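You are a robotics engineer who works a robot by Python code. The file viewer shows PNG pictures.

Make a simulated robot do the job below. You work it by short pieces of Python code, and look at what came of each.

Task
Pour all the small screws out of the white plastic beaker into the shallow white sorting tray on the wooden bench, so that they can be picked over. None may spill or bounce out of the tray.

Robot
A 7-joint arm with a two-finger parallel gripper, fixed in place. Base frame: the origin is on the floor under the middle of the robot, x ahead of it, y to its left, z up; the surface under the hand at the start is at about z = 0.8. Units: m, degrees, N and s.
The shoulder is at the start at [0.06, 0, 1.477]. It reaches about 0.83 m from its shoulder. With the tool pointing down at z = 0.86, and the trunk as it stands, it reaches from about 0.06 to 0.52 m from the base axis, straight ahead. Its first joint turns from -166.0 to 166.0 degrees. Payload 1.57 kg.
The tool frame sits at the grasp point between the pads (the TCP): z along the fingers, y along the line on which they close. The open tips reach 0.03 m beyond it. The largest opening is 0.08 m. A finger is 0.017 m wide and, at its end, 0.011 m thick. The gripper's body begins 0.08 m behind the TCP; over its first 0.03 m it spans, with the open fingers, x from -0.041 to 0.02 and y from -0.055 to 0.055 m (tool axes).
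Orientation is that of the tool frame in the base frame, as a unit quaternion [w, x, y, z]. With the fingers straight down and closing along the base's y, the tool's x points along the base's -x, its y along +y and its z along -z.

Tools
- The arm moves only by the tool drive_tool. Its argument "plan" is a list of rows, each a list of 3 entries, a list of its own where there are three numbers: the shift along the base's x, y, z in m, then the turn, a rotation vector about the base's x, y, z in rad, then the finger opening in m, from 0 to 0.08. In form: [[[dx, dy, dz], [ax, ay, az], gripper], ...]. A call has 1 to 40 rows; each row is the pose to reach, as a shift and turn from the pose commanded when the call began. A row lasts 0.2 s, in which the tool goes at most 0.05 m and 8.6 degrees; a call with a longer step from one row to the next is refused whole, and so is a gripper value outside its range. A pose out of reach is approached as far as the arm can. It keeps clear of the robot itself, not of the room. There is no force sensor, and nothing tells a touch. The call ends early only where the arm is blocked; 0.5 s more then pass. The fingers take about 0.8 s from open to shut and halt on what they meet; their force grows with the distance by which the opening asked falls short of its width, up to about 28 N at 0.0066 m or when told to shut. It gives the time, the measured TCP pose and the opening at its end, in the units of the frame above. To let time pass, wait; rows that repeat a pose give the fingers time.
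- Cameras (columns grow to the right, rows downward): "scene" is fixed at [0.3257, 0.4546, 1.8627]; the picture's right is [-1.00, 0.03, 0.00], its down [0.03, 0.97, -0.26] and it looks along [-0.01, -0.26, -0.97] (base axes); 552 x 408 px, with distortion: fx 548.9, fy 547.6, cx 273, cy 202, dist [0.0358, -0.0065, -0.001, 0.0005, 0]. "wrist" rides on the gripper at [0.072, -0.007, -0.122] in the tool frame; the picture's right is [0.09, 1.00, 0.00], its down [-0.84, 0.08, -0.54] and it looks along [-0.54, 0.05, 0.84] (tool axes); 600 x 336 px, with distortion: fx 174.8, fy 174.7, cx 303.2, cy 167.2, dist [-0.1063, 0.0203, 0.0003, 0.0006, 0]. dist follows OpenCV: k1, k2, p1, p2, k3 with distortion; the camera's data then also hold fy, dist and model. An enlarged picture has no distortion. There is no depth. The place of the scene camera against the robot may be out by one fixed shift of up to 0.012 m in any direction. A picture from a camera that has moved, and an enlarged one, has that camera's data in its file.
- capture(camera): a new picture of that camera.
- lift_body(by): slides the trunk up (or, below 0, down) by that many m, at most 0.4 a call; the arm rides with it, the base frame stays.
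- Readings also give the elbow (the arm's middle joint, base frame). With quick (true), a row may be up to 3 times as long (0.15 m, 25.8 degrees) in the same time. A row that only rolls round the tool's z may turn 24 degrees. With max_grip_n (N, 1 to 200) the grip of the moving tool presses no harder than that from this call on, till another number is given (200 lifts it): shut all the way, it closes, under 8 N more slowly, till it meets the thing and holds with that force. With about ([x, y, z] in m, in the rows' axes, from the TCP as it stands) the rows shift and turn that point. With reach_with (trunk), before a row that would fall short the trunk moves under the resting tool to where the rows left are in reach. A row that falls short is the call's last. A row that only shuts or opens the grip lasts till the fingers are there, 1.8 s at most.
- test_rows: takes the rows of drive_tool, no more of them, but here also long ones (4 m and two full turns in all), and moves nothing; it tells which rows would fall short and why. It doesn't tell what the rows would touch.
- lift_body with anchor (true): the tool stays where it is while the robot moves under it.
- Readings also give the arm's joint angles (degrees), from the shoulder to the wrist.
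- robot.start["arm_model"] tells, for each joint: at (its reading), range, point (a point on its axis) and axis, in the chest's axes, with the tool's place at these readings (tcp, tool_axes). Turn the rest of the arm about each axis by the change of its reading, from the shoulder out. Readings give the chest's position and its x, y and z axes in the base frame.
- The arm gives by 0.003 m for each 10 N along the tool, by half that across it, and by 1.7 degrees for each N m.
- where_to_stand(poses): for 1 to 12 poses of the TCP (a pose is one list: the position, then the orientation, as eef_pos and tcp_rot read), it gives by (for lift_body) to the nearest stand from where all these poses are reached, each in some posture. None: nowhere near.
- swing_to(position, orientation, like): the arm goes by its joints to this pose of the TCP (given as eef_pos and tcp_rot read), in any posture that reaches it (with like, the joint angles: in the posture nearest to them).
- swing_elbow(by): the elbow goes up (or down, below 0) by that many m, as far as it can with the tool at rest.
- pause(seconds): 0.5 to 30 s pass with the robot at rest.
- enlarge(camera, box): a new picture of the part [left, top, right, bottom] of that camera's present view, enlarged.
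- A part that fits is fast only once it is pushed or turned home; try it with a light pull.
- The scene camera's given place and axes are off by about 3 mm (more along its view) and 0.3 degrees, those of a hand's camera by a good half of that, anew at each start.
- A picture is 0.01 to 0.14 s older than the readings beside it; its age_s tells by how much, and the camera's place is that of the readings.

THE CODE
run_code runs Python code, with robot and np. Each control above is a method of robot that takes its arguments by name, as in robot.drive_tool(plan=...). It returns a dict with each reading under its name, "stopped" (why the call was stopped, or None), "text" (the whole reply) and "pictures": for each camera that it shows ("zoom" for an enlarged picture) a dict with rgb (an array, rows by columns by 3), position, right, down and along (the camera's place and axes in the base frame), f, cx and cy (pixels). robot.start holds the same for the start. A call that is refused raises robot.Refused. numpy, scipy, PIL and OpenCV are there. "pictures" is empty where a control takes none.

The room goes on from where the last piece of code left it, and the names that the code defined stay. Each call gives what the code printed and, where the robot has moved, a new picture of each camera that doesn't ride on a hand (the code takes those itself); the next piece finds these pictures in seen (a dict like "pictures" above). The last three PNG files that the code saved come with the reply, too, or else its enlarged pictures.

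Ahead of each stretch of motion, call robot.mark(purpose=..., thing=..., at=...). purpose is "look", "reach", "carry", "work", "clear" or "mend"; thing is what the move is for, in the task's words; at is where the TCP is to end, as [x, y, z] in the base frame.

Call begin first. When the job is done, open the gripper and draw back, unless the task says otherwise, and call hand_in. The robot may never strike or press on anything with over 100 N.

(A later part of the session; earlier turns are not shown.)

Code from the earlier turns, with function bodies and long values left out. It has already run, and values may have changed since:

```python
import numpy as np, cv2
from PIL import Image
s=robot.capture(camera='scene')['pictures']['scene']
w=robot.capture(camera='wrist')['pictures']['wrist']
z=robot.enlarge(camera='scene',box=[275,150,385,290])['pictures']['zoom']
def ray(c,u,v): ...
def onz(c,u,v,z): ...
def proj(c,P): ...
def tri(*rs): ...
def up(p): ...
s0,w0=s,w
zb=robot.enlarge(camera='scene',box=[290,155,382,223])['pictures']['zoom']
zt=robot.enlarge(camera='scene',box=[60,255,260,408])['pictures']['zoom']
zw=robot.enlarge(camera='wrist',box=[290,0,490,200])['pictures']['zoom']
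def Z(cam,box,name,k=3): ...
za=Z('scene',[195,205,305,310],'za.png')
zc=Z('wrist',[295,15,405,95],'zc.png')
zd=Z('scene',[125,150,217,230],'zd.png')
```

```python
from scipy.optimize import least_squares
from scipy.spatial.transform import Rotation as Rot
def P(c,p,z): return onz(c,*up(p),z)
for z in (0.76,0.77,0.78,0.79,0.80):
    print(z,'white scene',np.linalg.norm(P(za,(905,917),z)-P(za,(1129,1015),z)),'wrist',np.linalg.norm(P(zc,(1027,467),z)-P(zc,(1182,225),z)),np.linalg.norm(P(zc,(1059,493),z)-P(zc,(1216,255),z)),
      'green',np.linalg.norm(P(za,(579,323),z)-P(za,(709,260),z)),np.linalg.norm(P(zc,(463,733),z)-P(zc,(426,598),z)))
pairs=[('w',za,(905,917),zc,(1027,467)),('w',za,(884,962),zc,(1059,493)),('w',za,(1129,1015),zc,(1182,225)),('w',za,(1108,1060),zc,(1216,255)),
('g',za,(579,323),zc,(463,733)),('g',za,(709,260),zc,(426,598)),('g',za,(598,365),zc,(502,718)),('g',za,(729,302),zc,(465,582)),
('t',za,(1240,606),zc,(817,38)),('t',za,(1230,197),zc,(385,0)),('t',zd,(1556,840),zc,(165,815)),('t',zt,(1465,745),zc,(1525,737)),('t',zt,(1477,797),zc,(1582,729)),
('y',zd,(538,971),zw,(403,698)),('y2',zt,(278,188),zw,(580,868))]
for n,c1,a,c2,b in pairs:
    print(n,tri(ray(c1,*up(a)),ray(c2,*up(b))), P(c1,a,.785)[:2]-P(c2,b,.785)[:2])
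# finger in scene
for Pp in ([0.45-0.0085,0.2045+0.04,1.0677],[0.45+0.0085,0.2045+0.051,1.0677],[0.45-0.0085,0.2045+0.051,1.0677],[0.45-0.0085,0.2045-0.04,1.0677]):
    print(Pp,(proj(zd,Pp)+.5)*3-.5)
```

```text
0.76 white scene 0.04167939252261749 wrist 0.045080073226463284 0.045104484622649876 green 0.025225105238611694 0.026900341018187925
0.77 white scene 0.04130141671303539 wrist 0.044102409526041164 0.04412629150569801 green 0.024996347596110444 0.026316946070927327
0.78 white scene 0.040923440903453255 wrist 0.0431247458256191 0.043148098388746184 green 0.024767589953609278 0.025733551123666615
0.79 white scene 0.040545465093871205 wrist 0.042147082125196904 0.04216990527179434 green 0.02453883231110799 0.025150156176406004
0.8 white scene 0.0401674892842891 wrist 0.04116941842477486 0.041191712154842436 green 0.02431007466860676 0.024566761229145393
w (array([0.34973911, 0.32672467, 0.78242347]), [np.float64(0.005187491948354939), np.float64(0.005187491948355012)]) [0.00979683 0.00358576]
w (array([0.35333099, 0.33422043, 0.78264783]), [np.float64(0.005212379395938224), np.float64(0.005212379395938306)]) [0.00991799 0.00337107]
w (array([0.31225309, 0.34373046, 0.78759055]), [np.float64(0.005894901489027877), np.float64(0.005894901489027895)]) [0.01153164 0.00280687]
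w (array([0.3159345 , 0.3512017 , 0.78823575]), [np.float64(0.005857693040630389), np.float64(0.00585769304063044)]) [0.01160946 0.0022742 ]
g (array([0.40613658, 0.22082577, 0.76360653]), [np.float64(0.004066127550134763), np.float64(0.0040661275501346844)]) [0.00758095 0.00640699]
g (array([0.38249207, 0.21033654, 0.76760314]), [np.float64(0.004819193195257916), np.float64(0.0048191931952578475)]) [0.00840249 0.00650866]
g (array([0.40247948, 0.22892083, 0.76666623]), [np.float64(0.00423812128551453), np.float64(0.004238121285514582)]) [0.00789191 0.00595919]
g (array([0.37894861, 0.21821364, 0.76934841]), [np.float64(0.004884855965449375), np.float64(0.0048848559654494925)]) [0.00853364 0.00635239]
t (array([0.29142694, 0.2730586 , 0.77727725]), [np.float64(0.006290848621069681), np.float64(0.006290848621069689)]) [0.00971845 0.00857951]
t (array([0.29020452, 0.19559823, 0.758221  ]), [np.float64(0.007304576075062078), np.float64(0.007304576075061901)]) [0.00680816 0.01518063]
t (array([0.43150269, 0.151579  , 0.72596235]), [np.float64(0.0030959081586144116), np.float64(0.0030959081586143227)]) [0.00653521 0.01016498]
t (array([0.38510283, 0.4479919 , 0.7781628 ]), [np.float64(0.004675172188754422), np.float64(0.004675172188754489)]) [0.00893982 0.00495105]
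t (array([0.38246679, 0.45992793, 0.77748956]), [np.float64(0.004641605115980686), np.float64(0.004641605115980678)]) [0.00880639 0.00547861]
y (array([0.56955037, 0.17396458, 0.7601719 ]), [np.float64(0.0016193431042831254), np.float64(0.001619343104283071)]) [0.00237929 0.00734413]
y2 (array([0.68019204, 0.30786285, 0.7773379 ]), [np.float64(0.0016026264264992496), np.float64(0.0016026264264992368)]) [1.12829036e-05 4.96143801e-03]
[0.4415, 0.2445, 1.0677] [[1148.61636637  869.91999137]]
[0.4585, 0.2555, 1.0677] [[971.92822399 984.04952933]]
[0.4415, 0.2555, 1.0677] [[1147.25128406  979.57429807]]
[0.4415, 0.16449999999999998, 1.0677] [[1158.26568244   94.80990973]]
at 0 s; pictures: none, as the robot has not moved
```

```python
def adj(c,sh,rv):
    c=dict(c); R=Rot.from_rotvec(rv).as_matrix()
    c['position']=np.array(c['position'])+sh
    for k in('right','down','along'): c[k]=R@np.array(c[k])
    return c
def res(x):
    sh=x[0:3];rv=x[3:6];shw=x[6:9];rvw=x[9:12];zt_=x[12];hw=x[13];hg=x[14]
    r=[]
    W={};
    for i,(n,c1,a,c2,b) in enumerate(pairs):
        z=zt_+{'w':hw,'g':hg,'t':0,'y':0.008,'y2':0.004}[n]
        p1=P(adj(c1,sh,rv),a,z);p2=P(adj(c2,shw,rvw),b,z);W[i]=(p1,p2)
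        r+=list((p1-p2)[:2]/(0.0005 if n in 'wg' else 0.0015))
    for i,j,L in((0,2,.04),(1,3,.04),(4,5,.024),(6,7,.024)):
        for k in(0,1): r.append((np.linalg.norm(W[i][k]-W[j][k])-L)/0.0002)
    f=(proj(adj(zd,sh,rv),[0.45-0.0085,0.2045+0.051,1.0677])[0]+.5)*3-.5
    r+=list((f-np.array([1070,1068]))/15)
    r+=list(sh/0.008)+list(rv/0.005)+list(shw/0.002)+list(rvw/0.003)+[(hg-0.0114)/0.001,(hw-0.0114)/0.005]
    return np.array(r)
sol=least_squares(res,np.r_[np.zeros(12),0.8,0.011,0.011],loss='soft_l1')
print(sol.x.round(4),res(sol.x).round(1))
print(np.sqrt(np.diag(np.linalg.inv(sol.jac.T@sol.jac))).round(4))
SH,RV=sol.x[:3],sol.x[3:6]; ZT=sol.x[12]
def A(c): return adj(c,SH,RV)
# beaker fit
rim=[(486,490),(845,157),(1205,510),(850,846),(600,242),(1100,262),(1128,728),(590,741)]
def circ(c,ctr,r,z,n=720):
    t=np.linspace(0,2*np.pi,n)
    return (proj(c,np.stack([ctr[0]+r*np.cos(t),ctr[1]+r*np.sin(t),z+0*t],1))+.5)*3-.5
base=[(457,780),(480,880),(550,975),(640,1040),(740,1060),(840,1042),(900,1010)]
def rb(x):
    c=A(zb)
    r=[np.linalg.norm(P(c,p,ZT+x[2])[:2]-x[:2])-x[3] for p in rim]
    r+=[np.linalg.norm(P(c,p,ZT+.002)[:2]-x[:2])-x[4] for p in base]
    return np.array(r)*1000
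sb=least_squares(rb,[0.2,0.15,0.09,0.035,0.03]);print('beaker',sb.x,rb(sb.x).round(1))
z1=z if isinstance(z,dict) else robot.enlarge(camera='scene',box=[275,150,385,290])['pictures']['zoom']
mrim=[(159,292),(224,226),(292,292),(226,356)]; mbase=[(215,371),(180,357),(245,364),(166,342)]
def rm(x):
    c=A(z1)
    return 1000*np.array([np.linalg.norm(onz(c,*p,ZT+x[2])[:2]-x[:2])-x[3] for p in mrim]+[np.linalg.norm(onz(c,*p,ZT+.002)[:2]-x[:2])-x[4] for p in mbase]+[(x[3]-x[4]-.002)*.3])
sm=least_squares(rm,[0.24,0.27,0.09,0.04,0.04]);print('mug',sm.x,rm(sm.x).round(1))
print('handle',onz(A(z1),334,345,ZT+.07))
for p in [(890,82),(1392,532),(222,812),(715,1292)]: print('tray',P(A(zt),p,ZT+0.025))
for n,p in dict(cab1=(275,165),cab2=(790,0),cab3=(800,105),cloth=(455,640),cloth2=(279,831),gb=(707,696),gplate=(1233,410),drawer=(1048,280),drawer2=(1158,160),edge1=(690,1224),edge2=(1656,180)).items(): print(n,P(A(s0),p,ZT).round(3))
print('cab top',tri(ray(A(s0),*up((272,160))),ray(w0,*up((468,598)))))
print('tray c',tri(ray(A(zt),*up((890,95))),ray(w0,*up((1006,381)))),tri(ray(A(zt),*up((1375,532))),ray(zc,*up((1325,835)))))
```

```text
[-6.900e-03 -7.100e-03 -5.000e-04 -3.500e-03  1.000e-03  3.700e-03
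 -3.000e-04  2.500e-03 -4.000e-04  9.000e-04 -3.000e-04 -1.100e-03
  7.995e-01  1.010e-02  1.170e-02] [-0.4  0.6 -0.   0.8  0.2 -0.   0.5 -0.5  0.   0.2  0.  -0.6  0.3 -0.1
 -0.1 -0.3 -0.1 -0.3 -1.8  3.   0.  -0.4  0.1 -0.  -0.1  0.5  0.2 -0.4
 -0.5  0.1 -1.   1.  -1.3  1.2  0.3 -0.5  0.8 -0.2  0.2  0.5 -0.9 -0.9
 -0.1 -0.7  0.2  0.7 -0.2  1.2 -0.2  0.3 -0.1 -0.4  0.3 -0.3]
[0.004  0.005  0.0034 0.0056 0.0043 0.0035 0.0015 0.0023 0.002  0.003
 0.0026 0.003  0.0027 0.0013 0.001 ]
beaker [0.19510675 0.15336541 0.10954843 0.03643396 0.03104689] [-0.1  0.  -0.3 -0.2  0.1  0.1  0.   0.3  0.2 -0.2 -0.6  0.3  0.3  0.1
 -0.1]
mug [0.24216929 0.27015236 0.08342123 0.04082778 0.03900529] [ 0.1 -0.2  0.3 -0.2  0.1 -0.3 -0.1  0.3 -0.1]
handle [0.17520366 0.30357481 0.86949496]
tray [0.51351059 0.28416572 0.82449496]
tray [0.39550019 0.39061002 0.82449496]
tray [0.65964292 0.44652563 0.82449496]
tray [0.54454462 0.55070804 0.82449496]
cab1 [ 0.694 -0.18   0.799]
cab2 [ 0.323 -0.309  0.799]
cab3 [ 0.317 -0.221  0.799]
cloth [0.554 0.175 0.799]
cloth2 [0.662 0.3   0.799]
gb [0.387 0.217 0.799]
gplate [0.023 0.023 0.799]
drawer [ 0.145 -0.078  0.799]
drawer2 [ 0.061 -0.171  0.799]
edge1 [0.399 0.543 0.799]
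edge2 [-0.29  -0.144  0.799]
cab top (array([ 0.62917183, -0.07154958,  0.98911829]), [np.float64(0.00041009429662728606), np.float64(0.00041009429662718045)])
tray c (array([0.51503238, 0.28594972, 0.8163065 ]), [np.float64(7.517541066482498e-05), np.float64(7.517541066496767e-05)]) (array([0.399986  , 0.39040058, 0.82201697]), [np.float64(0.00039302895818001506), np.float64(0.0003930289581800571)])
at 0 s; pictures: 011_zoom.png
```

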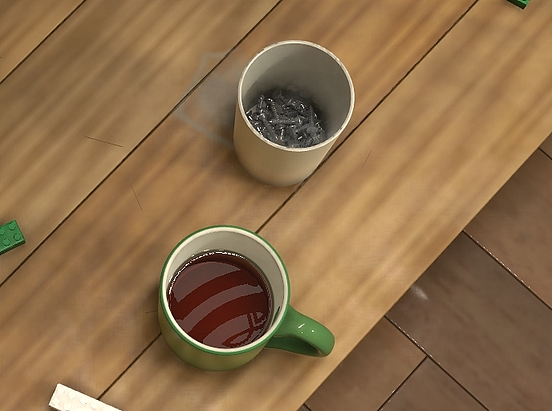

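```python
am=robot.start['arm_model']
Q0=np.radians(am['at']);RNG=np.radians(am['range']);PT=np.array(am['point']);AX=np.array(am['axis']);AX/=np.linalg.norm(AX,axis=1)[:,None]
T0=np.array(am['tcp']);R0=Rot.from_matrix(np.array(am['tool_axes']).T).as_matrix()
def fk(q,cz=1.477):
    R=np.eye(3);t=np.array([0,0,cz]);pts=[];axs=[]
    for i in range(7):
        pts.append(R@PT[i]+t);axs.append(R@AX[i])
        Ri=Rot.from_rotvec(AX[i]*(q[i]-Q0[i])).as_matrix()
        t=t+R@(PT[i]-Ri@PT[i]);R=R@Ri
    return R@T0+t,R@R0,np.array(pts),np.array(axs)
def ik(p,R,q,cz,it=60):
    q=q.copy()
    for _ in range(it):
        pp,RR,pts,axs=fk(q,cz)
        e=np.r_[p-pp,0.3*Rot.from_matrix(R@RR.T).as_rotvec()]
        if np.linalg.norm(e)<1e-4:break
        J=np.r_[np.cross(axs,pp-pts).T,0.3*axs.T]
        act=np.ones(7)
        for k in range(3):
            Jm=J*act;dq=Jm.T@np.linalg.solve(Jm@Jm.T+1e-4*np.eye(6),e)
            bad=((q>=RNG[:,1]-1e-6)&(dq>0))|((q<=RNG[:,0]+1e-6)&(dq<0))
            if not bad.any():break
            act[bad]=0
        dq*=min(1,0.2/np.abs(dq).max());q=np.clip(q+dq,RNG[:,0],RNG[:,1])
    return q,np.linalg.norm(e)
def Rgrasp(psi,al):
    psi,al=np.radians([psi,al]);h=np.array([np.cos(psi),np.sin(psi),0]);u=np.array([0,0,1.])
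    z=h*np.cos(al)-u*np.sin(al);x=h*np.sin(al)+u*np.cos(al)
    return np.stack([x,np.cross(z,x),z],1)
def quat(R):
    q=Rot.from_matrix(R).as_quat();return [float(q[3]),float(q[0]),float(q[1]),float(q[2])]
def Rq(q): return Rot.from_quat([q[1],q[2],q[3],q[0]]).as_matrix()
BK=np.array([0.1951,0.1534]);BH=0.1095;RR_=0.0364;RB=0.031
TC=np.array([0.528,0.418]);TA=np.radians(48.2);TL,TW,TH=0.109,0.079,0.023
def Rz(a): return Rot.from_euler('z',a,degrees=True).as_matrix()
def Ry(a): return Rot.from_euler('y',a,degrees=True).as_matrix()
def box(x,y,z,n=5): return np.array([[a,b,c] for a in np.linspace(*x,n) for b in np.linspace(*y,n) for c in np.linspace(*z,n*2)])
def cyl(r,z,n=24): return np.array([[r*np.cos(t),r*np.sin(t),c] for t in np.linspace(0,6.283,n) for c in np.linspace(*z,6)])
def hand(g):
    h=g/2;L=[]
    for s_ in(1,-1):
        L+=[box((-.009,.009),(s_*h,s_*(h+.012)),(0.005,.03)),box((-.01,.01),(s_*h,s_*(h+.017)),(-.03,.005)),box((-.012,.012),(s_*h,s_*(h+.02)),(-.09,-.03))]
    L+=[box((-.041,.022),(-.055,.055),(-.14,-.08)),cyl(.048,(-.2,-.125)),box((.04,.095),(-.03,.02),(-.15,-.105)),cyl(.065,(-.28,-.18))]
    return np.vstack(L)
HP=hand(0.067)
BP=np.array([[(RB+(RR_-RB)*f)*np.cos(t),(RB+(RR_-RB)*f)*np.sin(t),BH*f] for t in np.linspace(0,6.283,48) for f in np.linspace(0,1,20)])
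def clear(Pw):
    d=(Pw[:,:2]-TC)@np.array([[np.cos(TA),-np.sin(TA)],[np.sin(TA),np.cos(TA)]])
    e=np.maximum(np.abs(d[:,0])-TL,np.abs(d[:,1])-TW)
    zz=Pw[:,2]-ZT
    wall=np.hypot(np.maximum(np.abs(e+.003)-.004,0),np.maximum(zz-TH,0))
    return min(wall.min(),(zz-np.where(e<0,.003,0)).min())
def pourpose(lip,az,th,be,al,hg=0.05,back=0.008):
    Rb=Rz(az)@Ry(th)@Rz(-be)   # beaker frame: x = tool heading
    lipb=np.array([RR_*np.cos(np.radians(be)),RR_*np.sin(np.radians(be)),BH])
    ob=lip-Rb@lipb;Rt=Rgrasp(0,al)
    return ob+Rb@(np.array([0,0,hg])-back*Rt[:,2]),Rb@Rt,ob,Rb
for al,be,az in[(20,50,140),(20,50,165),(20,50,188),(25,45,165),(25,45,188),(25,35,175),(25,35,190),(20,35,190),(20,65,165)]:
    out=[]
    for th in(70,85,95,105,115,125,135):
        u=np.array([np.cos(np.radians(az)),np.sin(np.radians(az))])
        for hz in np.arange(.008,.12,.001):
            lip=np.r_[TC-0.015*u,ZT+hz];p,R,ob,Rb=pourpose(lip,az,th,be,al)
            if min(clear(HP@R.T+p),clear(BP@Rb.T+ob))>0.008:break
        wv=p-0.225*R[:,2];r=np.hypot(wv[0]-.06,wv[1])
        out.append('%d:h%.3f r%.2f cz%.2f'%(th,hz,r,wv[2]+np.sqrt(max(0,.585**2-r*r))))
    print(al,be,az,' | '.join(out))
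t=robot.test_rows(plan=[[[-0.1,-0.05,0],[0,0,-1.0],0.08],[[-0.3,-0.1,-0.05],list(Rot.from_matrix(Rgrasp(55,25)@Rq([0,0,1,0]).T).as_rotvec()),0.08]])
print(t)
```

```text
20 50 140 70:h0.066 r0.48 cz1.38 | 85:h0.050 r0.46 cz1.38 | 95:h0.040 r0.46 cz1.38 | 105:h0.030 r0.46 cz1.36 | 115:h0.019 r0.45 cz1.34 | 125:h0.021 r0.45 cz1.32 | 135:h0.037 r0.45 cz1.32
20 50 165 70:h0.066 r0.54 cz1.27 | 85:h0.050 r0.50 cz1.33 | 95:h0.040 r0.48 cz1.35 | 105:h0.030 r0.46 cz1.35 | 115:h0.019 r0.45 cz1.35 | 125:h0.021 r0.43 cz1.35 | 135:h0.037 r0.42 cz1.36
20 50 188 70:h0.064 r0.61 cz1.04 | 85:h0.047 r0.56 cz1.19 | 95:h0.035 r0.53 cz1.25 | 105:h0.022 r0.50 cz1.28 | 115:h0.011 r0.48 cz1.30 | 125:h0.021 r0.46 cz1.32 | 135:h0.037 r0.44 cz1.34
25 45 165 70:h0.064 r0.54 cz1.28 | 85:h0.049 r0.50 cz1.33 | 95:h0.039 r0.48 cz1.35 | 105:h0.028 r0.46 cz1.35 | 115:h0.017 r0.45 cz1.34 | 125:h0.024 r0.44 cz1.34 | 135:h0.041 r0.43 cz1.35
25 45 188 70:h0.064 r0.60 cz1.05 | 85:h0.046 r0.55 cz1.23 | 95:h0.034 r0.52 cz1.28 | 105:h0.022 r0.49 cz1.31 | 115:h0.011 r0.47 cz1.31 | 125:h0.026 r0.45 cz1.33 | 135:h0.042 r0.43 cz1.34
25 35 175 70:h0.061 r0.59 cz1.07 | 85:h0.046 r0.54 cz1.28 | 95:h0.035 r0.51 cz1.32 | 105:h0.025 r0.49 cz1.34 | 115:h0.014 r0.46 cz1.34 | 125:h0.016 r0.45 cz1.34 | 135:h0.034 r0.43 cz1.35
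25 35 190 70:h0.064 r0.62 cz1.07 | 85:h0.044 r0.57 cz1.20 | 95:h0.033 r0.53 cz1.28 | 105:h0.021 r0.50 cz1.31 | 115:h0.011 r0.47 cz1.33 | 125:h0.017 r0.45 cz1.34 | 135:h0.034 r0.43 cz1.35
20 35 190 70:h0.064 r0.64 cz1.07 | 85:h0.044 r0.58 cz1.09 | 95:h0.033 r0.55 cz1.25 | 105:h0.021 r0.52 cz1.30 | 115:h0.011 r0.48 cz1.33 | 125:h0.011 r0.46 cz1.34 | 135:h0.023 r0.43 cz1.35
20 65 165 70:h0.069 r0.50 cz1.29 | 85:h0.051 r0.48 cz1.32 | 95:h0.040 r0.46 cz1.32 | 105:h0.029 r0.45 cz1.32 | 115:h0.024 r0.43 cz1.32 | 125:h0.037 r0.42 cz1.34 | 135:h0.051 r0.41 cz1.34
{'stopped': None, 'text': 'would fall short: row 2 (row 2: joint 3 at its end (1 is at the shoulder); short by 0.095 m and 42.0 degrees; another posture of the arm reaches the last pose; with reach_with the robot looks for a place from which the rows are in reach)', 'would fall short': 'row 2 (row 2: joint 3 at its end (1 is at the shoulder); short by 0.095 m and 42.0 degrees; another posture of the arm reaches the last pose; with reach_with the robot looks for a place from which the rows are in reach)', 'pictures': {}}
at 0 s; pictures: scene
```

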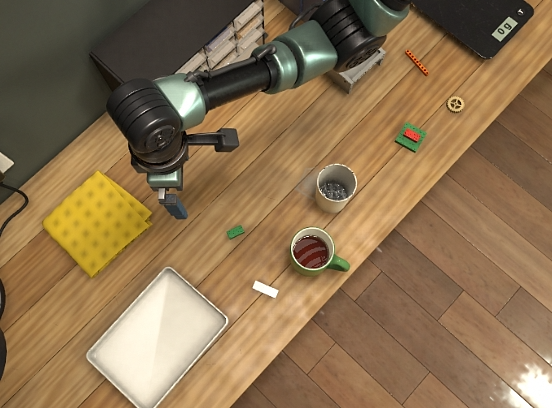

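```python
def hand2(g):
    h=g/2;L=[]
    for s_ in(1,-1):
        L+=[box((-.0085,.0085),(s_*h,s_*(h+.011)),(0.005,.03),3),box((-.009,.009),(s_*h,s_*(h+.015)),(-.03,.005),3),box((-.012,.012),(s_*h,s_*(h+.018)),(-.09,-.03),3)]
    L+=[box((-.041,.022),(-.055,.055),(-.14,-.08),4),cyl(.048,(-.2,-.125),16),box((.04,.095),(-.03,.02),(-.15,-.105),4),cyl(.065,(-.28,-.18),16)]
    return np.vstack(L)
HP=hand2(0.067)
def minh(l2,az,th,be,al,hg,back,m=0.007):
    lip=np.r_[l2,ZT];p,R,ob,Rb=pourpose(lip,az,th,be,al,hg,back)
    Pw=np.vstack([HP@R.T+p,BP@Rb.T+ob])
    d=(Pw[:,:2]-TC)@np.array([[np.cos(TA),-np.sin(TA)],[np.sin(TA),np.cos(TA)]])
    e=np.maximum(np.abs(d[:,0])-TL,np.abs(d[:,1])-TW)
    need=np.where(np.abs(e+.003)<.004+m,TH+m,np.where(e<0,.003+m,m+.01))
    h=(need-(Pw[:,2]-ZT)).max()
    wv=p+[0,0,h]-0.225*R[:,2]
    return h,np.hypot(wv[0]-.06,wv[1]),wv[2]
rows=[]
for al in(20,25,30,35):
  for be in(0,15,25,35,45,60):
    for az in(165,180,192,205,215,228):
      for off in(0,.012,.024):
        for hg in(.045,.06):
          u=np.array([np.cos(np.radians(az)),np.sin(np.radians(az))])
          o=[minh(TC+off*u,az,th,be,al,hg,.01) for th in(80,92,100,110,125)]
          if o[0][1]<0.575 and o[1][1]<.55: rows.append((o[1][0]+2*o[2][0]+o[3][0]+.5*o[4][0],al,be,az,off,hg,np.round([a[0] for a in o],3),np.round([a[1] for a in o],2)))
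rows.sort(key=lambda r:r[0])
for r in rows[:25]:print(r[1:])
print()
for r in [r for r in rows if r[4]<=.012][:15]:print(r[1:])
```

```text
(30, 25, 205, 0.024, 0.045, array([0.024, 0.01 , 0.01 , 0.01 , 0.01 ]), array([0.57, 0.52, 0.5 , 0.46, 0.42]))
(30, 15, 205, 0.024, 0.06, array([0.024, 0.01 , 0.01 , 0.01 , 0.01 ]), array([0.57, 0.52, 0.49, 0.45, 0.41]))
(30, 15, 215, 0.024, 0.06, array([0.024, 0.01 , 0.01 , 0.01 , 0.01 ]), array([0.57, 0.52, 0.49, 0.46, 0.41]))
(35, 15, 205, 0.024, 0.045, array([0.024, 0.01 , 0.01 , 0.01 , 0.01 ]), array([0.56, 0.52, 0.49, 0.45, 0.41]))
(35, 15, 215, 0.024, 0.045, array([0.024, 0.01 , 0.01 , 0.01 , 0.01 ]), array([0.57, 0.52, 0.49, 0.46, 0.41]))
(35, 0, 205, 0.024, 0.06, array([0.024, 0.01 , 0.01 , 0.01 , 0.01 ]), array([0.56, 0.52, 0.49, 0.46, 0.42]))
(35, 0, 215, 0.024, 0.045, array([0.024, 0.01 , 0.01 , 0.01 , 0.01 ]), array([0.57, 0.53, 0.5 , 0.46, 0.42]))
(35, 0, 215, 0.024, 0.06, array([0.024, 0.01 , 0.01 , 0.01 , 0.01 ]), array([0.56, 0.51, 0.48, 0.45, 0.4 ]))
(35, 0, 228, 0.024, 0.045, array([0.024, 0.01 , 0.01 , 0.01 , 0.01 ]), array([0.57, 0.53, 0.5 , 0.46, 0.42]))
(35, 0, 228, 0.024, 0.06, array([0.024, 0.01 , 0.01 , 0.01 , 0.01 ]), array([0.56, 0.51, 0.48, 0.45, 0.4 ]))
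(25, 25, 205, 0.024, 0.06, array([0.024, 0.01 , 0.01 , 0.01 , 0.01 ]), array([0.57, 0.53, 0.5 , 0.46, 0.41]))
(30, 25, 205, 0.024, 0.06, array([0.024, 0.01 , 0.01 , 0.01 , 0.011]), array([0.56, 0.51, 0.48, 0.45, 0.41]))
(30, 25, 215, 0.024, 0.06, array([0.024, 0.01 , 0.01 , 0.01 , 0.011]), array([0.57, 0.52, 0.49, 0.46, 0.42]))
(35, 25, 205, 0.024, 0.045, array([0.024, 0.01 , 0.01 , 0.01 , 0.014]), array([0.55, 0.51, 0.48, 0.45, 0.41]))
(35, 25, 215, 0.024, 0.045, array([0.024, 0.01 , 0.01 , 0.01 , 0.014]), array([0.57, 0.52, 0.49, 0.46, 0.42]))
(35, 15, 205, 0.024, 0.06, array([0.024, 0.01 , 0.01 , 0.01 , 0.016]), array([0.55, 0.5 , 0.47, 0.44, 0.4 ]))
(35, 15, 215, 0.024, 0.06, array([0.024, 0.01 , 0.01 , 0.01 , 0.016]), array([0.55, 0.51, 0.48, 0.44, 0.4 ]))
(35, 15, 228, 0.024, 0.06, array([0.024, 0.01 , 0.01 , 0.01 , 0.016]), array([0.57, 0.52, 0.49, 0.46, 0.42]))
(25, 15, 192, 0.024, 0.06, array([0.037, 0.014, 0.01 , 0.01 , 0.01 ]), array([0.57, 0.53, 0.5 , 0.47, 0.43]))
(30, 15, 192, 0.024, 0.06, array([0.037, 0.014, 0.01 , 0.01 , 0.01 ]), array([0.56, 0.51, 0.49, 0.46, 0.42]))
(35, 0, 192, 0.024, 0.06, array([0.037, 0.014, 0.01 , 0.01 , 0.01 ]), array([0.57, 0.53, 0.5 , 0.48, 0.45]))
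(30, 35, 192, 0.024, 0.045, array([0.036, 0.014, 0.01 , 0.01 , 0.01 ]), array([0.54, 0.5 , 0.48, 0.45, 0.41]))
(30, 35, 205, 0.024, 0.045, array([0.028, 0.014, 0.01 , 0.01 , 0.01 ]), array([0.56, 0.52, 0.49, 0.46, 0.42]))
(25, 35, 192, 0.024, 0.045, array([0.036, 0.015, 0.01 , 0.01 , 0.01 ]), array([0.56, 0.51, 0.49, 0.46, 0.42]))
(20, 35, 192, 0.024, 0.045, array([0.036, 0.015, 0.01 , 0.01 , 0.01 ]), array([0.57, 0.53, 0.5 , 0.47, 0.43]))

(30, 25, 205, 0.012, 0.06, array([0.039, 0.016, 0.01 , 0.01 , 0.011]), array([0.57, 0.52, 0.49, 0.46, 0.42]))
(30, 15, 192, 0.012, 0.06, array([0.041, 0.018, 0.01 , 0.01 , 0.01 ]), array([0.57, 0.52, 0.5 , 0.47, 0.43]))
(35, 15, 205, 0.012, 0.045, array([0.04 , 0.017, 0.01 , 0.01 , 0.014]), array([0.57, 0.53, 0.5 , 0.47, 0.42]))
(35, 25, 205, 0.012, 0.045, array([0.039, 0.016, 0.01 , 0.01 , 0.015]), array([0.57, 0.52, 0.49, 0.46, 0.42]))
(25, 25, 192, 0.012, 0.06, array([0.042, 0.019, 0.01 , 0.01 , 0.01 ]), array([0.57, 0.52, 0.5 , 0.46, 0.42]))
(20, 35, 192, 0.012, 0.06, array([0.042, 0.019, 0.01 , 0.01 , 0.01 ]), array([0.57, 0.53, 0.5 , 0.47, 0.43]))
(25, 35, 192, 0.012, 0.045, array([0.042, 0.019, 0.01 , 0.01 , 0.01 ]), array([0.57, 0.53, 0.5 , 0.47, 0.43]))
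(25, 35, 192, 0.012, 0.06, array([0.042, 0.019, 0.01 , 0.01 , 0.01 ]), array([0.55, 0.51, 0.49, 0.46, 0.42]))
(30, 25, 192, 0.012, 0.06, array([0.042, 0.019, 0.01 , 0.01 , 0.011]), array([0.55, 0.51, 0.48, 0.45, 0.42]))
(30, 35, 205, 0.012, 0.06, array([0.04 , 0.015, 0.01 , 0.01 , 0.018]), array([0.56, 0.52, 0.49, 0.46, 0.42]))
(25, 45, 192, 0.012, 0.045, array([0.041, 0.02 , 0.01 , 0.01 , 0.01 ]), array([0.55, 0.52, 0.49, 0.46, 0.43]))
(35, 15, 205, 0.012, 0.06, array([0.04 , 0.017, 0.01 , 0.01 , 0.016]), array([0.56, 0.51, 0.48, 0.45, 0.41]))
(20, 45, 192, 0.012, 0.045, array([0.041, 0.02 , 0.01 , 0.01 , 0.01 ]), array([0.57, 0.53, 0.51, 0.48, 0.44]))
(35, 0, 215, 0.012, 0.06, array([0.043, 0.021, 0.01 , 0.01 , 0.01 ]), array([0.57, 0.52, 0.49, 0.46, 0.42]))
(25, 35, 192, 0, 0.06, array([0.044, 0.021, 0.01 , 0.01 , 0.01 ]), array([0.56, 0.52, 0.5 , 0.47, 0.43]))
at 0 s; pictures: none, as the robot has not moved
```

```python
print('cab front-left bottom',P(w0,(686,372),ZT),'top',P(w0,(562,478),0.989),'back top',P(w0,(468,598),0.989))
print('scene top edge',P(A(s0),(530,215),0.989),P(A(s0),(765,0),0.989))
ze=Z('scene',[230,0,420,110],'ze.png')
from scipy.spatial.transform import Slerp
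from scipy.interpolate import PchipInterpolator as PC
AL=28;HG=0.055;BACK=0.008
def grasp(psi):
    R=Rgrasp(psi,AL);return np.r_[BK,ZT+HG]-BACK*R[:,2],R
def simulate(poses,q,cz,show=4):
    for i,(p,R) in enumerate(poses):
        q,e=ik(p,R,q,cz)
        if i%show==0 or i==len(poses)-1 or e>1e-3:
            pts=fk(q,cz)[2];print(i,p.round(3),np.degrees(q).round(0),'e%.3f'%e,'elb',pts[3].round(2),'wr',pts[5].round(2))
    return q
def rel(poses,p0,R0_,g,dz=0):
    return [[[float(x) for x in p-p0+[0,0,dz]],[float(x) for x in Rot.from_matrix(R@R0_.T).as_rotvec()],g] for p,R in poses]
PS=np.array([0.45,0.2045,1.0977]);RS=Rq([0,0,1,0])
for psi in(105,120,135,150):
    DZ=0.19;cz=1.477-DZ
    pg,Rg=grasp(psi);pp=pg-0.09*Rg[:,2]
    L=[]
    for t in np.linspace(0,1,13)[1:]:
        L.append(((PS-[0,0,DZ])*(1-t)+pp*t,Rgrasp(180+(psi-180)*t,90+(AL-90)*t)))
    L+=[(pp+(pg-pp)*t,Rg) for t in(.33,.66,1)]
    print('psi',psi);q=simulate(L,Q0,cz)
    print(robot.test_rows(plan=rel(L,PS,RS,0.08,DZ))['text'])
```

```text
cab front-left bottom [0.53658869 0.02026989 0.79949496] top [0.5295727 0.0222289 0.989    ] back top [ 0.62916469 -0.07211653  0.989     ]
scene top edge [ 0.47709506 -0.03276961  0.989     ] [ 0.33745246 -0.17423663  0.989     ]
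psi 105
0 [0.431 0.193 0.907] [  10.   33.  -50.   91.   31. -115.   54.] e0.000 elb [ 0.24 -0.01  1.05] wr [0.45 0.19 1.13]
4 [0.353 0.148 0.905] [  39.   31.  -71.  101.   58. -115.   82.] e0.000 elb [ 0.2  -0.08  1.03] wr [0.44 0.1  1.11]
8 [0.276 0.103 0.902] [  97.   20. -105.  112.   69. -115.   89.] e0.000 elb [ 0.08 -0.1   1.  ] wr [ 0.37 -0.03  1.06]
12 [0.211 0.095 0.887] [ 134.   36. -137.  116.   85.  -95.   85.] e0.000 elb [-0.04 -0.13  1.03] wr [ 0.26 -0.1   0.99]
14 [0.197 0.147 0.858] [ 131.   37. -147.  114.   82.  -83.   85.] e0.000 elb [-0.03 -0.13  1.03] wr [ 0.25 -0.05  0.96]
every row is in reach
psi 120
0 [0.432 0.194 0.907] [   9.   33.  -49.   91.   31. -115.   52.] e0.000 elb [ 0.24 -0.    1.05] wr [0.45 0.19 1.13]
4 [0.362 0.152 0.905] [  34.   34.  -70.   97.   60. -115.   77.] e0.000 elb [ 0.22 -0.08  1.04] wr [0.45 0.11 1.11]
8 [0.291 0.11  0.902] [  72.   25.  -89.  104.   73. -115.   85.] e0.000 elb [ 0.13 -0.11  1.01] wr [ 0.41 -0.01  1.06]
12 [0.225 0.101 0.887] [ 117.   27. -124.  108.   83. -107.   82.] e0.000 elb [ 0.03 -0.12  1.01] wr [ 0.32 -0.07  0.99]
14 [0.199 0.147 0.858] [ 120.   29. -138.  108.   80.  -97.   82.] e0.000 elb [ 0.02 -0.12  1.01] wr [ 0.3  -0.02  0.96]
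every row is in reach
psi 135
0 [0.434 0.195 0.907] [   8.   33.  -48.   90.   30. -115.   51.] e0.000 elb [ 0.24 -0.    1.05] wr [0.45 0.19 1.13]
4 [0.369 0.158 0.905] [  30.   37.  -68.   93.   61. -115.   72.] e0.000 elb [ 0.24 -0.07  1.05] wr [0.46 0.13 1.11]
8 [0.305 0.12  0.902] [  55.   31.  -81.   96.   77. -115.   79.] e0.000 elb [ 0.18 -0.11  1.03] wr [0.44 0.03 1.06]
12 [0.238 0.111 0.887] [  89.   25. -106.   99.   84. -113.   79.] e0.000 elb [ 0.09 -0.12  1.01] wr [ 0.38 -0.03  0.99]
14 [0.2   0.148 0.858] [  98.   25. -123.  101.   81. -105.   78.] e0.000 elb [ 0.07 -0.12  1.01] wr [0.34 0.01 0.96]
every row is in reach
psi 150
0 [0.435 0.197 0.907] [   7.   33.  -47.   90.   30. -115.   49.] e0.000 elb [ 0.24 -0.    1.05] wr [0.46 0.2  1.13]
4 [0.375 0.165 0.905] [  25.   40.  -68.   89.   62. -115.   67.] e0.000 elb [ 0.25 -0.06  1.06] wr [0.47 0.14 1.11]
8 [0.315 0.134 0.902] [  42.   37.  -78.   89.   81. -115.   73.] e0.000 elb [ 0.22 -0.1   1.05] wr [0.47 0.07 1.06]
12 [0.247 0.123 0.887] [  62.   31.  -95.   90.   89. -114.   74.] e0.000 elb [ 0.16 -0.12  1.03] wr [0.42 0.02 0.99]
14 [0.201 0.15  0.858] [  73.   26. -108.   94.   83. -110.   74.] e0.000 elb [ 0.12 -0.11  1.01] wr [0.37 0.05 0.96]
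every row is in reach
at 0 s; pictures: scene, ze.png
```

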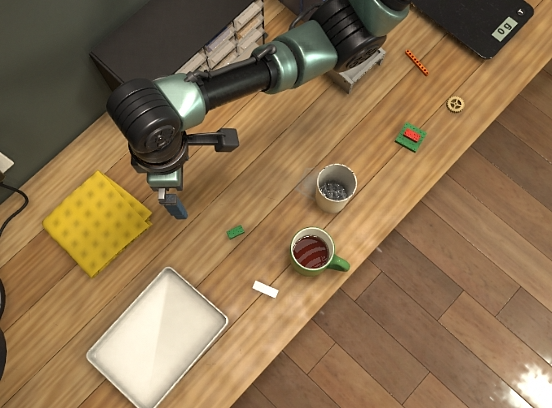

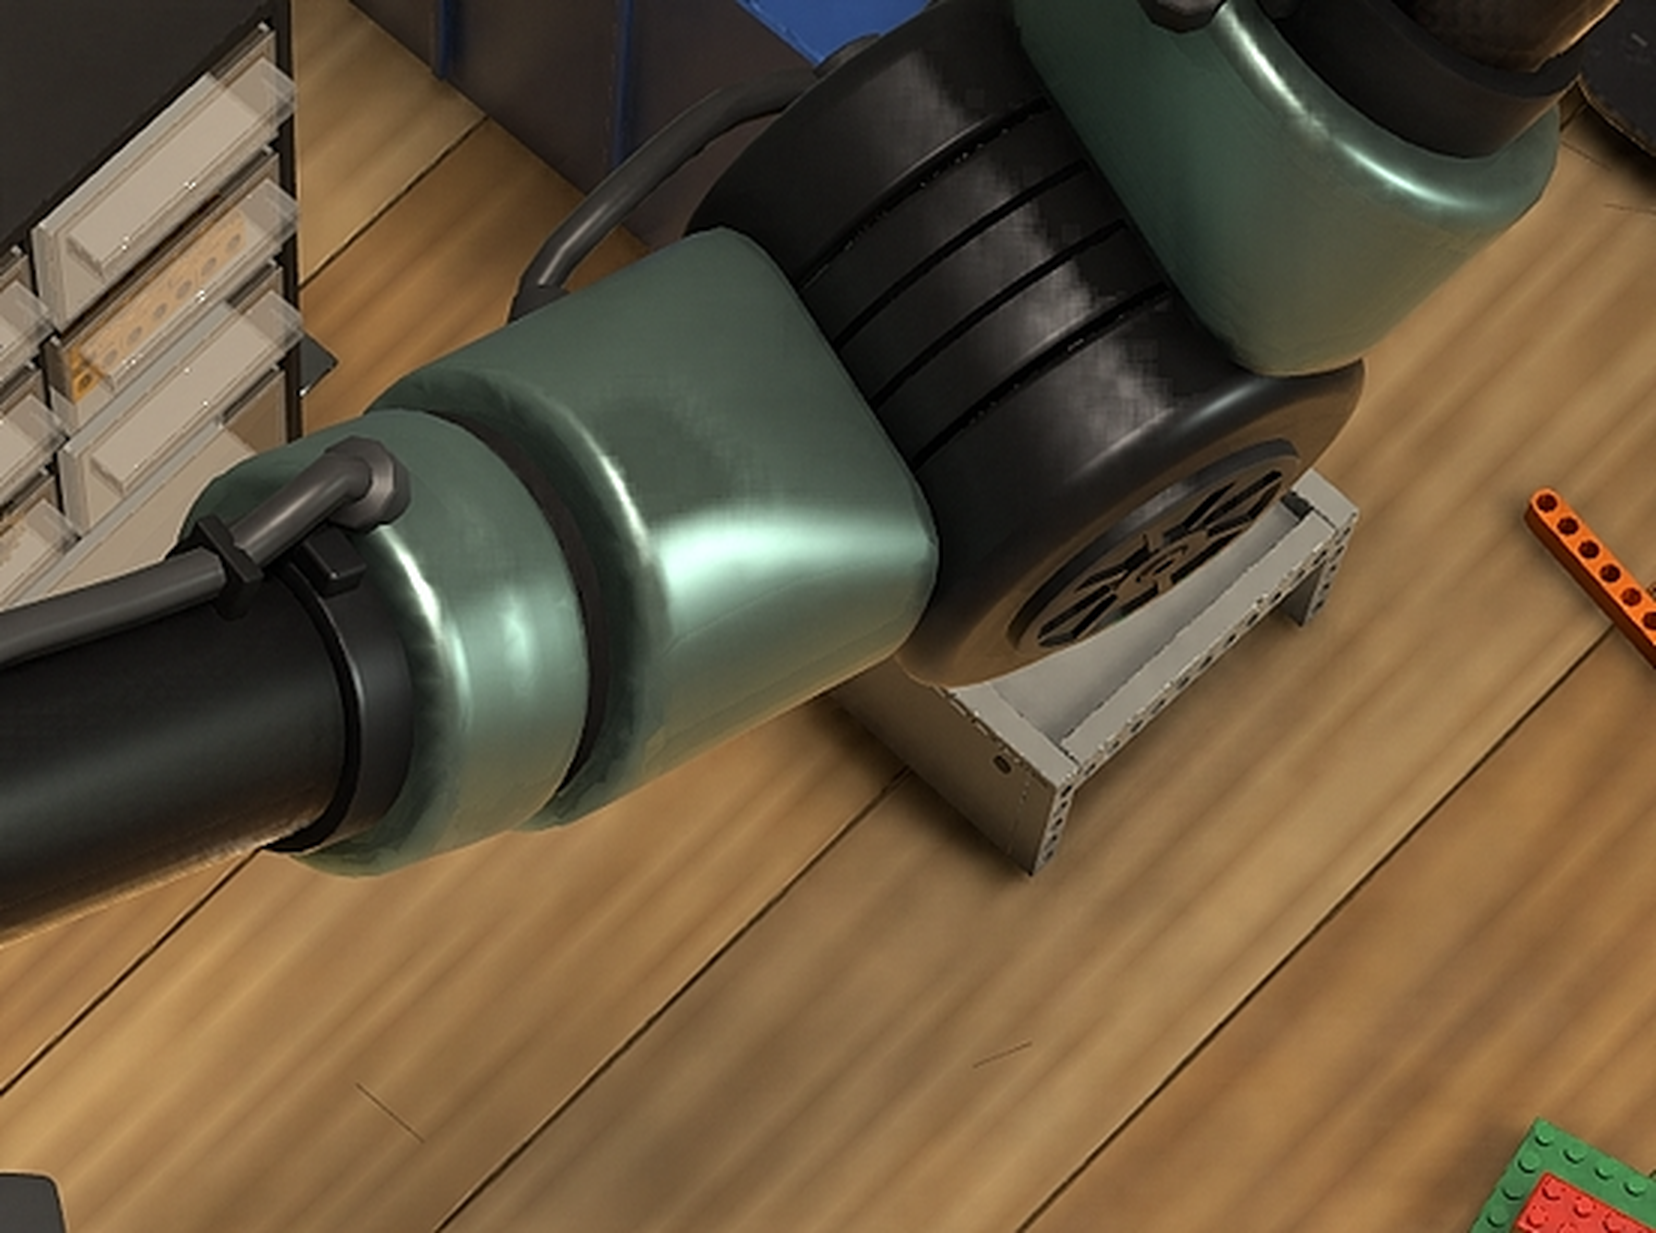

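```python
c=A(ze);a=P(c,(330,5),ZT);b=P(c,(655,243),ZT);n=np.cross(b-a,[0,0,1])
for p in[(740,0),(820,65)]:
    o,d=ray(c,*up(p));print('bin top',o+d*((a-o)@n)/(d@n))
print(a,b)
g0=P(c,(1030,875),ZT);o,d=ray(c,*up((1068,780)));t_=((g0-o)[:2]@d[:2])/(d[:2]@d[:2]);print('grey',g0,o+d*t_)
def uv(az): return np.array([np.cos(np.radians(az)),np.sin(np.radians(az))])
BE=35
def bpose(ctr,az,th,be=None):
    be=BE if be is None else be
    Rb=Rz(az)@Ry(th)@Rz(-be);Rt=Rgrasp(0,AL)
    return ctr-BACK*(Rb@Rt)[:,2],Rb@Rt,ctr-Rb@[0,0,HG],Rb
def lipof(ob,Rb,be=None):
    be=BE if be is None else be
    return ob+Rb@np.array([RR_*np.cos(np.radians(be)),RR_*np.sin(np.radians(be)),BH])
def ctr_from_lip(lip,az,th):
    p,R,ob,Rb=pourpose(np.array(lip),az,th,BE,AL,HG,BACK);return ob+Rb@[0,0,HG]
def make(psi):
    K=[(0,np.r_[BK,ZT+HG],psi+BE,0),
       (0.8,np.r_[BK+[.008,-.002],ZT+HG+.04],psi+BE,0),
       (1.8,np.r_[.29,.165,ZT+HG+.095],psi+BE-4,10),
       (2.8,np.r_[.43,.26,ZT+HG+.10],188,35),
       (3.8,ctr_from_lip([.485,.378,ZT+.078],184,62),184,62),
       (4.8,ctr_from_lip([.510,.408,ZT+.044],189,80),189,80),
       (6.2,ctr_from_lip([.515,.414,ZT+.022],194,92),194,92),
       (7.8,ctr_from_lip([.522,.416,ZT+.016],195,101),195,101),
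       (9.8,ctr_from_lip([.532,.419,ZT+.016],195,111),195,111),
       (12,ctr_from_lip([.548,.424,ZT+.021],195,124),195,124)]
    ts=[k[0] for k in K];Y=np.array([np.r_[k[1],k[2],k[3]] for k in K])
    return PC(ts,Y)
MUG=np.array([.2422,.2702])
def mugclear(Pw): return np.hypot(np.maximum(np.linalg.norm(Pw[:,:2]-MUG,axis=1)-.041,0),np.maximum(Pw[:,2]-ZT-.085,0)).min()
for psi,DZ in((160,.19),(167,.19),(167,.21)):
    cz=1.477-DZ
    pg,Rg=grasp(psi);pp=pg+np.r_[-0.066*uv(psi),0.045]
    L=[]
    for t in np.linspace(0,1,9)[1:]:
        L.append(((PS-[0,0,DZ])*(1-t)+pp*t,Rgrasp(180+(psi-180)*t,90+(AL-90)*t)))
    L+=[(pp+(pg-pp)*t,Rg) for t in(.5,1)]
    print('psi',psi,'mug',min(mugclear(hand2(.08)@R.T+p) for p,R in L))
    f=make(psi);M=[]
    for t in np.linspace(0,12,25)[1:]:
        y=f(t);p,R,ob,Rb=bpose(y[:3],y[3],y[4]);M.append((p,R))
        Pw=np.vstack([HP@R.T+p,BP@Rb.T+ob])
        if psi==160 and DZ==.19:print('   t%.1f th%.0f clr%.3f mug%.3f'%(t,y[4],clear(Pw),mugclear(Pw)),lipof(ob,Rb).round(3))
    q=simulate(L+M,Q0,cz,3)
    print(robot.test_rows(plan=rel(L+M,PS,RS,0.08,DZ))['text'])
```

```text
bin top [ 0.21916588 -0.24086187  0.91187552]
bin top [ 0.20135986 -0.22513736  0.90935506]
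[ 0.31226929 -0.32308164  0.79949496] [ 0.23180286 -0.25202161  0.79949496]
grey [ 0.14752357 -0.075748    0.79949496] [ 0.14535944 -0.07502971  0.84959011]
psi 160 mug 0.02986585117988385
   t0.5 th0 clr0.025 mug0.037 [0.163 0.142 0.934]
   t1.0 th1 clr0.052 mug0.036 [0.175 0.143 0.961]
   t1.5 th6 clr0.082 mug0.040 [0.216 0.15  0.99 ]
   t2.0 th14 clr0.091 mug0.055 [0.267 0.166 0.996]
   t2.5 th27 clr0.091 mug0.097 [0.331 0.216 0.986]
   t3.0 th40 clr0.067 mug0.139 [0.395 0.277 0.966]
   t3.5 th55 clr0.025 mug0.192 [0.462 0.35  0.905]
   t4.0 th66 clr0.008 mug0.188 [0.492 0.388 0.868]
   t4.5 th76 clr0.008 mug0.183 [0.506 0.404 0.851]
   t5.0 th82 clr0.009 mug0.171 [0.511 0.41  0.839]
   t5.5 th87 clr0.011 mug0.162 [0.513 0.412 0.83 ]
   t6.0 th91 clr0.012 mug0.156 [0.514 0.414 0.823]
   t6.5 th94 clr0.013 mug0.153 [0.516 0.414 0.82 ]
   t7.0 th97 clr0.014 mug0.150 [0.519 0.415 0.818]
   t7.5 th99 clr0.014 mug0.147 [0.521 0.416 0.816]
   t8.0 th102 clr0.013 mug0.145 [0.523 0.416 0.815]
   t8.5 th105 clr0.012 mug0.141 [0.525 0.417 0.815]
   t9.0 th107 clr0.012 mug0.133 [0.528 0.418 0.815]
   t9.5 th109 clr0.013 mug0.125 [0.53  0.418 0.815]
   t10.0 th112 clr0.013 mug0.117 [0.533 0.419 0.816]
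   t10.5 th115 clr0.014 mug0.108 [0.536 0.42  0.816]
   t11.0 th118 clr0.013 mug0.099 [0.54  0.421 0.817]
   t11.5 th121 clr0.009 mug0.091 [0.544 0.423 0.819]
   t12.0 th124 clr0.006 mug0.083 [0.548 0.424 0.82 ]
0 [0.427 0.195 0.907] [  11.   36.  -54.   89.   37. -115.   53.] e0.000 elb [ 0.25 -0.01  1.05] wr [0.46 0.19 1.13]
3 [0.357 0.166 0.905] [  26.   41.  -71.   87.   68. -115.   67.] e0.000 elb [ 0.26 -0.06  1.07] wr [0.47 0.15 1.1 ]
6 [0.287 0.138 0.904] [  41.   39.  -84.   86.   89. -115.   71.] e0.000 elb [ 0.22 -0.1   1.06] wr [0.46 0.08 1.04]
9 [0.202 0.151 0.858] [  58.   30. -102.   90.   86. -110.   70.] e0.000 elb [ 0.16 -0.11  1.02] wr [0.39 0.08 0.96]
12 [0.263 0.156 0.944] [  48.   36.  -85.   97.   94. -114.   81.] e0.000 elb [ 0.2  -0.11  1.04] wr [0.43 0.08 1.07]
15 [0.46  0.281 0.955] [ 14.  55. -67.  72.  82. -88.  65.] e0.000 elb [ 0.31 -0.03  1.12] wr [0.53 0.17 1.14]
18 [0.566 0.407 0.879] [-12.  58. -66.  40.  68. -46.  47.] e0.000 elb [0.31 0.08 1.14] wr [0.52 0.29 1.06]
21 [0.564 0.422 0.866] [ -9.  53. -71.  46.  59. -33.  44.] e0.000 elb [0.3  0.07 1.11] wr [0.49 0.29 1.03]
24 [0.563 0.423 0.866] [ -6.  49. -73.  52.  47. -26.  48.] e0.000 elb [0.29 0.05 1.1 ] wr [0.47 0.28 1.01]
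27 [0.564 0.423 0.87 ] [ -4.  45. -71.  55.  33. -22.  54.] e0.000 elb [0.28 0.04 1.08] wr [0.45 0.27 0.99]
30 [0.565 0.424 0.876] [ -4.  39. -66.  57.  18. -17.  56.] e0.000 elb [0.26 0.04 1.06] wr [0.44 0.27 0.98]
33 [0.567 0.425 0.884] [ -8.  33. -54.  56.   1.  -9.  57.] e0.000 elb [0.23 0.05 1.05] wr [0.42 0.27 0.96]
every row is in reach
psi 167 mug 0.025918320591598508
0 [0.427 0.196 0.907] [  11.   36.  -54.   89.   37. -114.   52.] e0.000 elb [ 0.25 -0.01  1.05] wr [0.46 0.2  1.13]
3 [0.358 0.171 0.905] [  24.   43.  -71.   86.   69. -115.   65.] e0.000 elb [ 0.26 -0.06  1.07] wr [0.47 0.16 1.1 ]
6 [0.289 0.145 0.904] [  35.   42.  -84.   82.   91. -115.   68.] e0.000 elb [ 0.25 -0.09  1.07] wr [0.47 0.11 1.04]
9 [0.202 0.152 0.858] [  49.   34. -101.   87.   89. -110.   68.] e0.000 elb [ 0.19 -0.1   1.03] wr [0.4  0.11 0.96]
12 [0.263 0.157 0.944] [  42.   40.  -86.   94.   97. -114.   77.] e0.000 elb [ 0.23 -0.11  1.06] wr [0.44 0.1  1.07]
15 [0.46  0.281 0.955] [ 14.  55. -68.  72.  83. -87.  65.] e0.000 elb [ 0.31 -0.04  1.13] wr [0.53 0.17 1.14]
18 [0.566 0.407 0.879] [-12.  58. -68.  40.  69. -46.  48.] e0.000 elb [0.31 0.08 1.14] wr [0.52 0.29 1.06]
21 [0.564 0.422 0.866] [ -9.  53. -72.  46.  60. -33.  44.] e0.000 elb [0.3  0.07 1.12] wr [0.49 0.29 1.03]
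24 [0.563 0.423 0.866] [ -5.  50. -75.  52.  48. -26.  49.] e0.000 elb [0.29 0.05 1.1 ] wr [0.47 0.28 1.01]
27 [0.564 0.423 0.87 ] [ -4.  45. -73.  55.  33. -21.  55.] e0.000 elb [0.28 0.04 1.08] wr [0.45 0.27 0.99]
30 [0.565 0.424 0.876] [ -4.  40. -67.  57.  17. -16.  58.] e0.000 elb [0.26 0.04 1.06] wr [0.44 0.27 0.98]
33 [0.567 0.425 0.884] [ -8.  34. -55.  56.   1.  -9.  58.] e0.000 elb [0.23 0.05 1.05] wr [0.42 0.27 0.96]
every row is in reach
psi 167 mug 0.025918320591598508
0 [0.427 0.196 0.89 ] [  11.   36.  -54.   89.   37. -115.   52.] e0.000 elb [ 0.25 -0.01  1.03] wr [0.46 0.2  1.11]
3 [0.358 0.171 0.895] [  24.   44.  -72.   87.   71. -115.   66.] e0.000 elb [ 0.27 -0.06  1.06] wr [0.47 0.16 1.09]
6 [0.289 0.145 0.901] [  35.   44.  -85.   85.   94. -115.   71.] e0.000 elb [ 0.25 -0.1   1.05] wr [0.47 0.11 1.03]
9 [0.202 0.152 0.858] [  49.   36. -101.   91.   92. -110.   71.] e0.000 elb [ 0.19 -0.11  1.02] wr [0.4  0.11 0.96]
12 [0.263 0.157 0.944] [  42.   43.  -86.   96.  101. -114.   80.] e0.000 elb [ 0.23 -0.11  1.05] wr [0.44 0.1  1.07]
15 [0.46  0.281 0.955] [ 15.  57. -69.  74.  85. -88.  67.] e0.000 elb [ 0.32 -0.04  1.11] wr [0.53 0.17 1.14]
18 [0.566 0.407 0.879] [ -9.  60. -70.  45.  68. -48.  51.] e0.000 elb [0.32 0.07 1.12] wr [0.52 0.29 1.06]
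21 [0.564 0.422 0.866] [ -6.  55. -74.  52.  58. -35.  49.] e0.000 elb [0.31 0.06 1.1 ] wr [0.49 0.29 1.03]
24 [0.563 0.423 0.866] [ -3.  51. -77.  57.  46. -29.  53.] e0.000 elb [0.3  0.04 1.08] wr [0.47 0.28 1.01]
27 [0.564 0.423 0.87 ] [ -1.  47. -75.  60.  31. -25.  58.] e0.000 elb [0.28 0.03 1.07] wr [0.45 0.27 0.99]
30 [0.565 0.424 0.876] [ -1.  41. -70.  62.  16. -20.  61.] e0.000 elb [0.27 0.03 1.05] wr [0.44 0.27 0.98]
33 [0.567 0.425 0.884] [ -4.  35. -61.  61.  -0. -13.  63.] e0.000 elb [0.24 0.04 1.03] wr [0.42 0.27 0.96]
every row is in reach
at 0 s; pictures: scene
```

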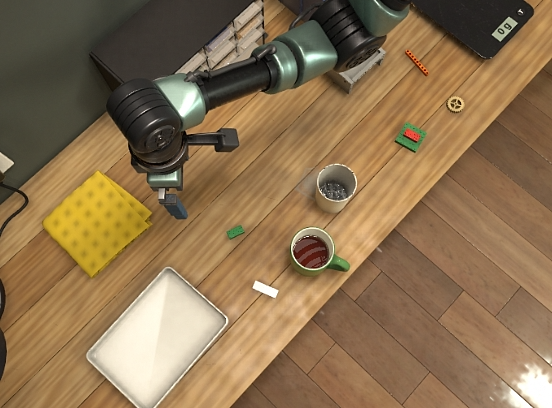

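```python
PSI=163;DZ=0.20
pg,Rg=grasp(PSI);pp=pg+np.r_[-0.066*uv(PSI),0.045]
def ease(n):
    t=np.arange(1,n+1)/n;return 0.25*t+0.75*t*t*(3-2*t)
tgt=pp+[0,0,DZ]
L=[(PS+(tgt-PS)*t,Rgrasp(180+(PSI-180)*t,90+(AL-90)*t)) for t in ease(13)]
plan=rel(L,PS,RS,0.08)
print(robot.test_rows(plan=plan)['text'])
robot.mark(purpose='reach',thing='white plastic beaker',at=[float(x) for x in pg])
r=robot.drive_tool(plan=plan);print(r['text']);print(tgt,quat(Rg))
w1=robot.capture(camera='wrist')['pictures']['wrist']
Image.fromarray(w1['rgb']).resize((1800,1008),Image.LANCZOS).save('wrist.png')
```

```text
every row is in reach
t: 3.1
eef_pos: [0.2671, 0.1303, 1.1039]
tcp_rot: [-0.509, 0.127, 0.848, 0.078]
finger_gap: 0.0799
joint angles: [43.7, 43.4, -92.2, 84.8, 100.5, -112.0, 70.7]
elbow: [0.2326, -0.1186, 1.26]
joints allow a turn about the tool's z of: [130.0, -240.0]
trunk travel left (down, up): [-0.852, 0.138]
chest position: [0.0003, 0.0002, 1.4775]
chest axes: [[1.0, 0.0, 0.0], [0.0, 1.0, 0.0001], [0.0, -0.0001, 1.0]]
[0.26497105 0.13203828 1.10325073] [-0.5093808263214268, 0.12669739395633703, 0.8477520579495034, 0.07612747456178336]
at 3 s; pictures: scene, wrist.png
```

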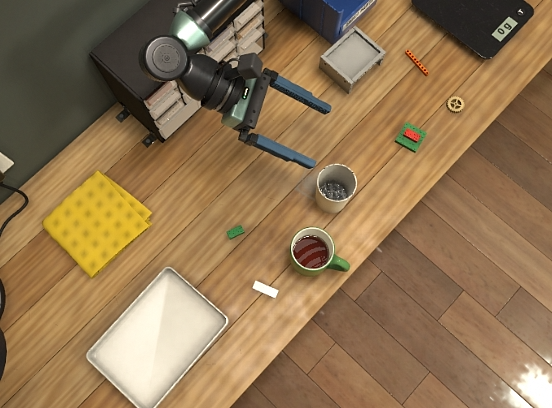

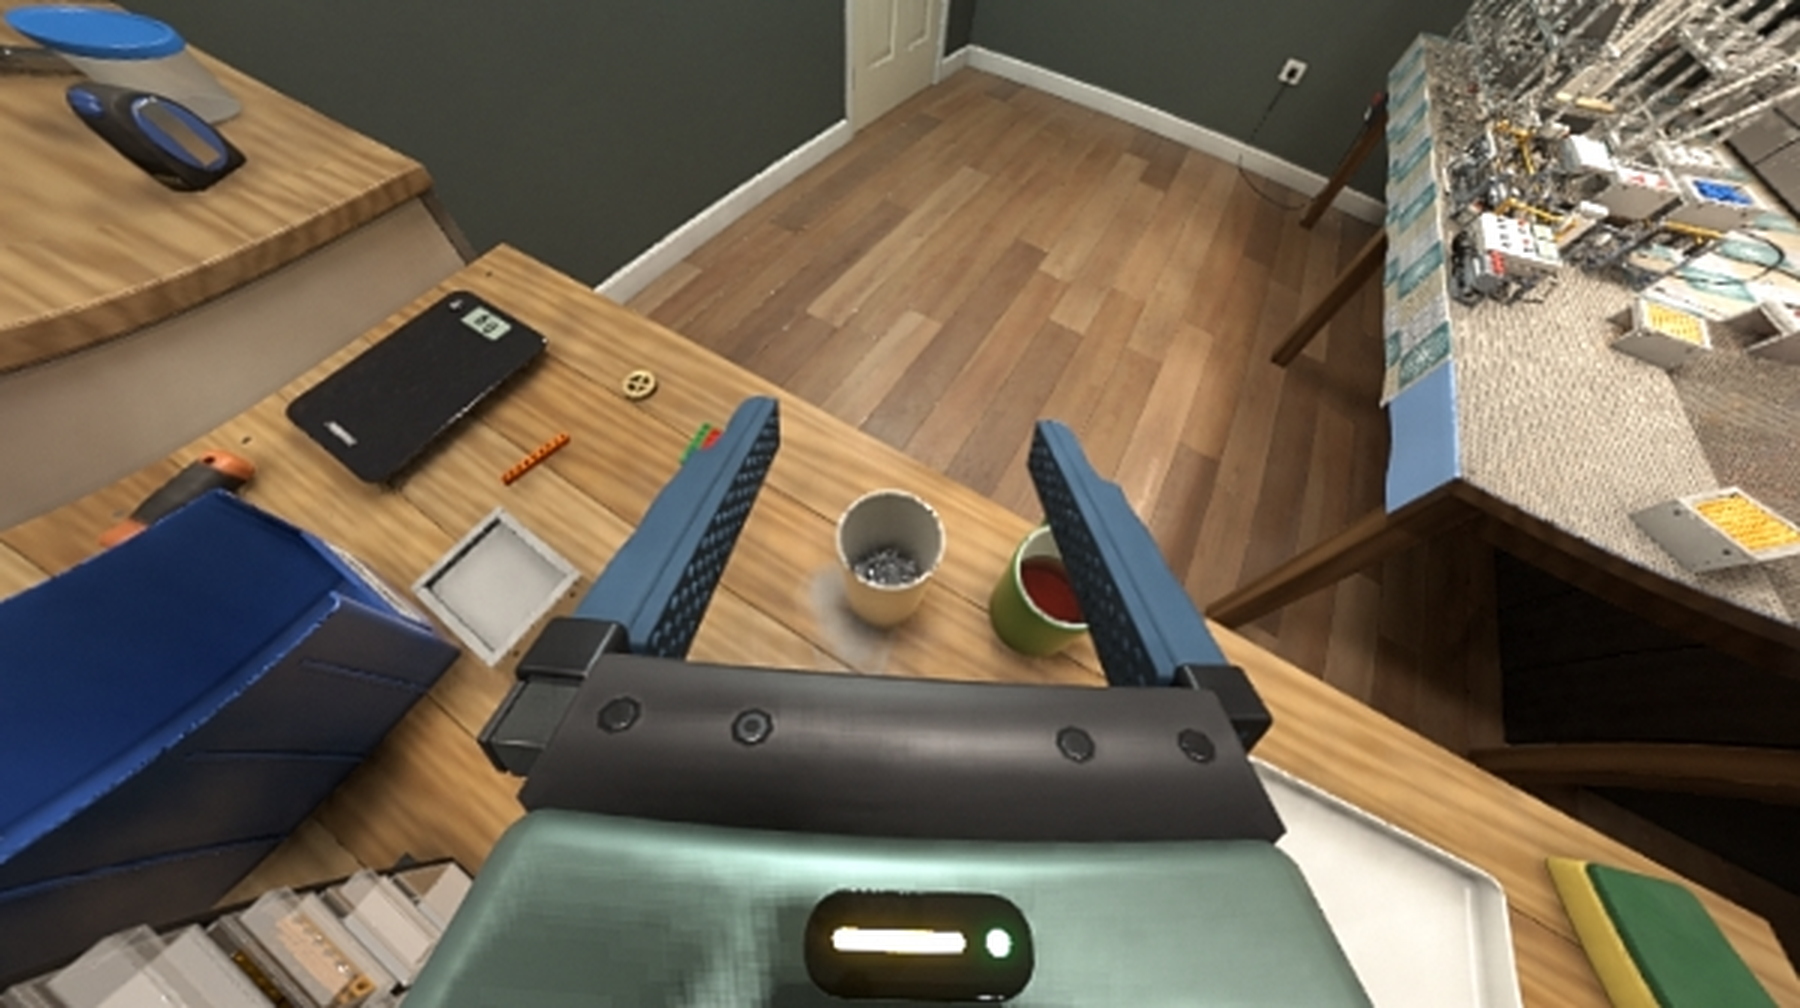

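```python
zb1=Z('wrist',[250,152,350,216],'zb1.png')
c=zb1
im=cv2.resize(c['rgb'],None,fx=3,fy=3,interpolation=cv2.INTER_CUBIC)
for rr,zz in((RR_,ZT+BH),(RB,ZT+.002)):
    for p in circ(c,BK,rr,zz,90): cv2.circle(im,(int(p[0]),int(p[1])),2,(255,0,0),-1)
Image.fromarray(im).save('zb1.png')
zf=Z('scene',[120,0,345,185],'zf.png')
```

```text
at 3 s; pictures: zb1.png, zf.png
```

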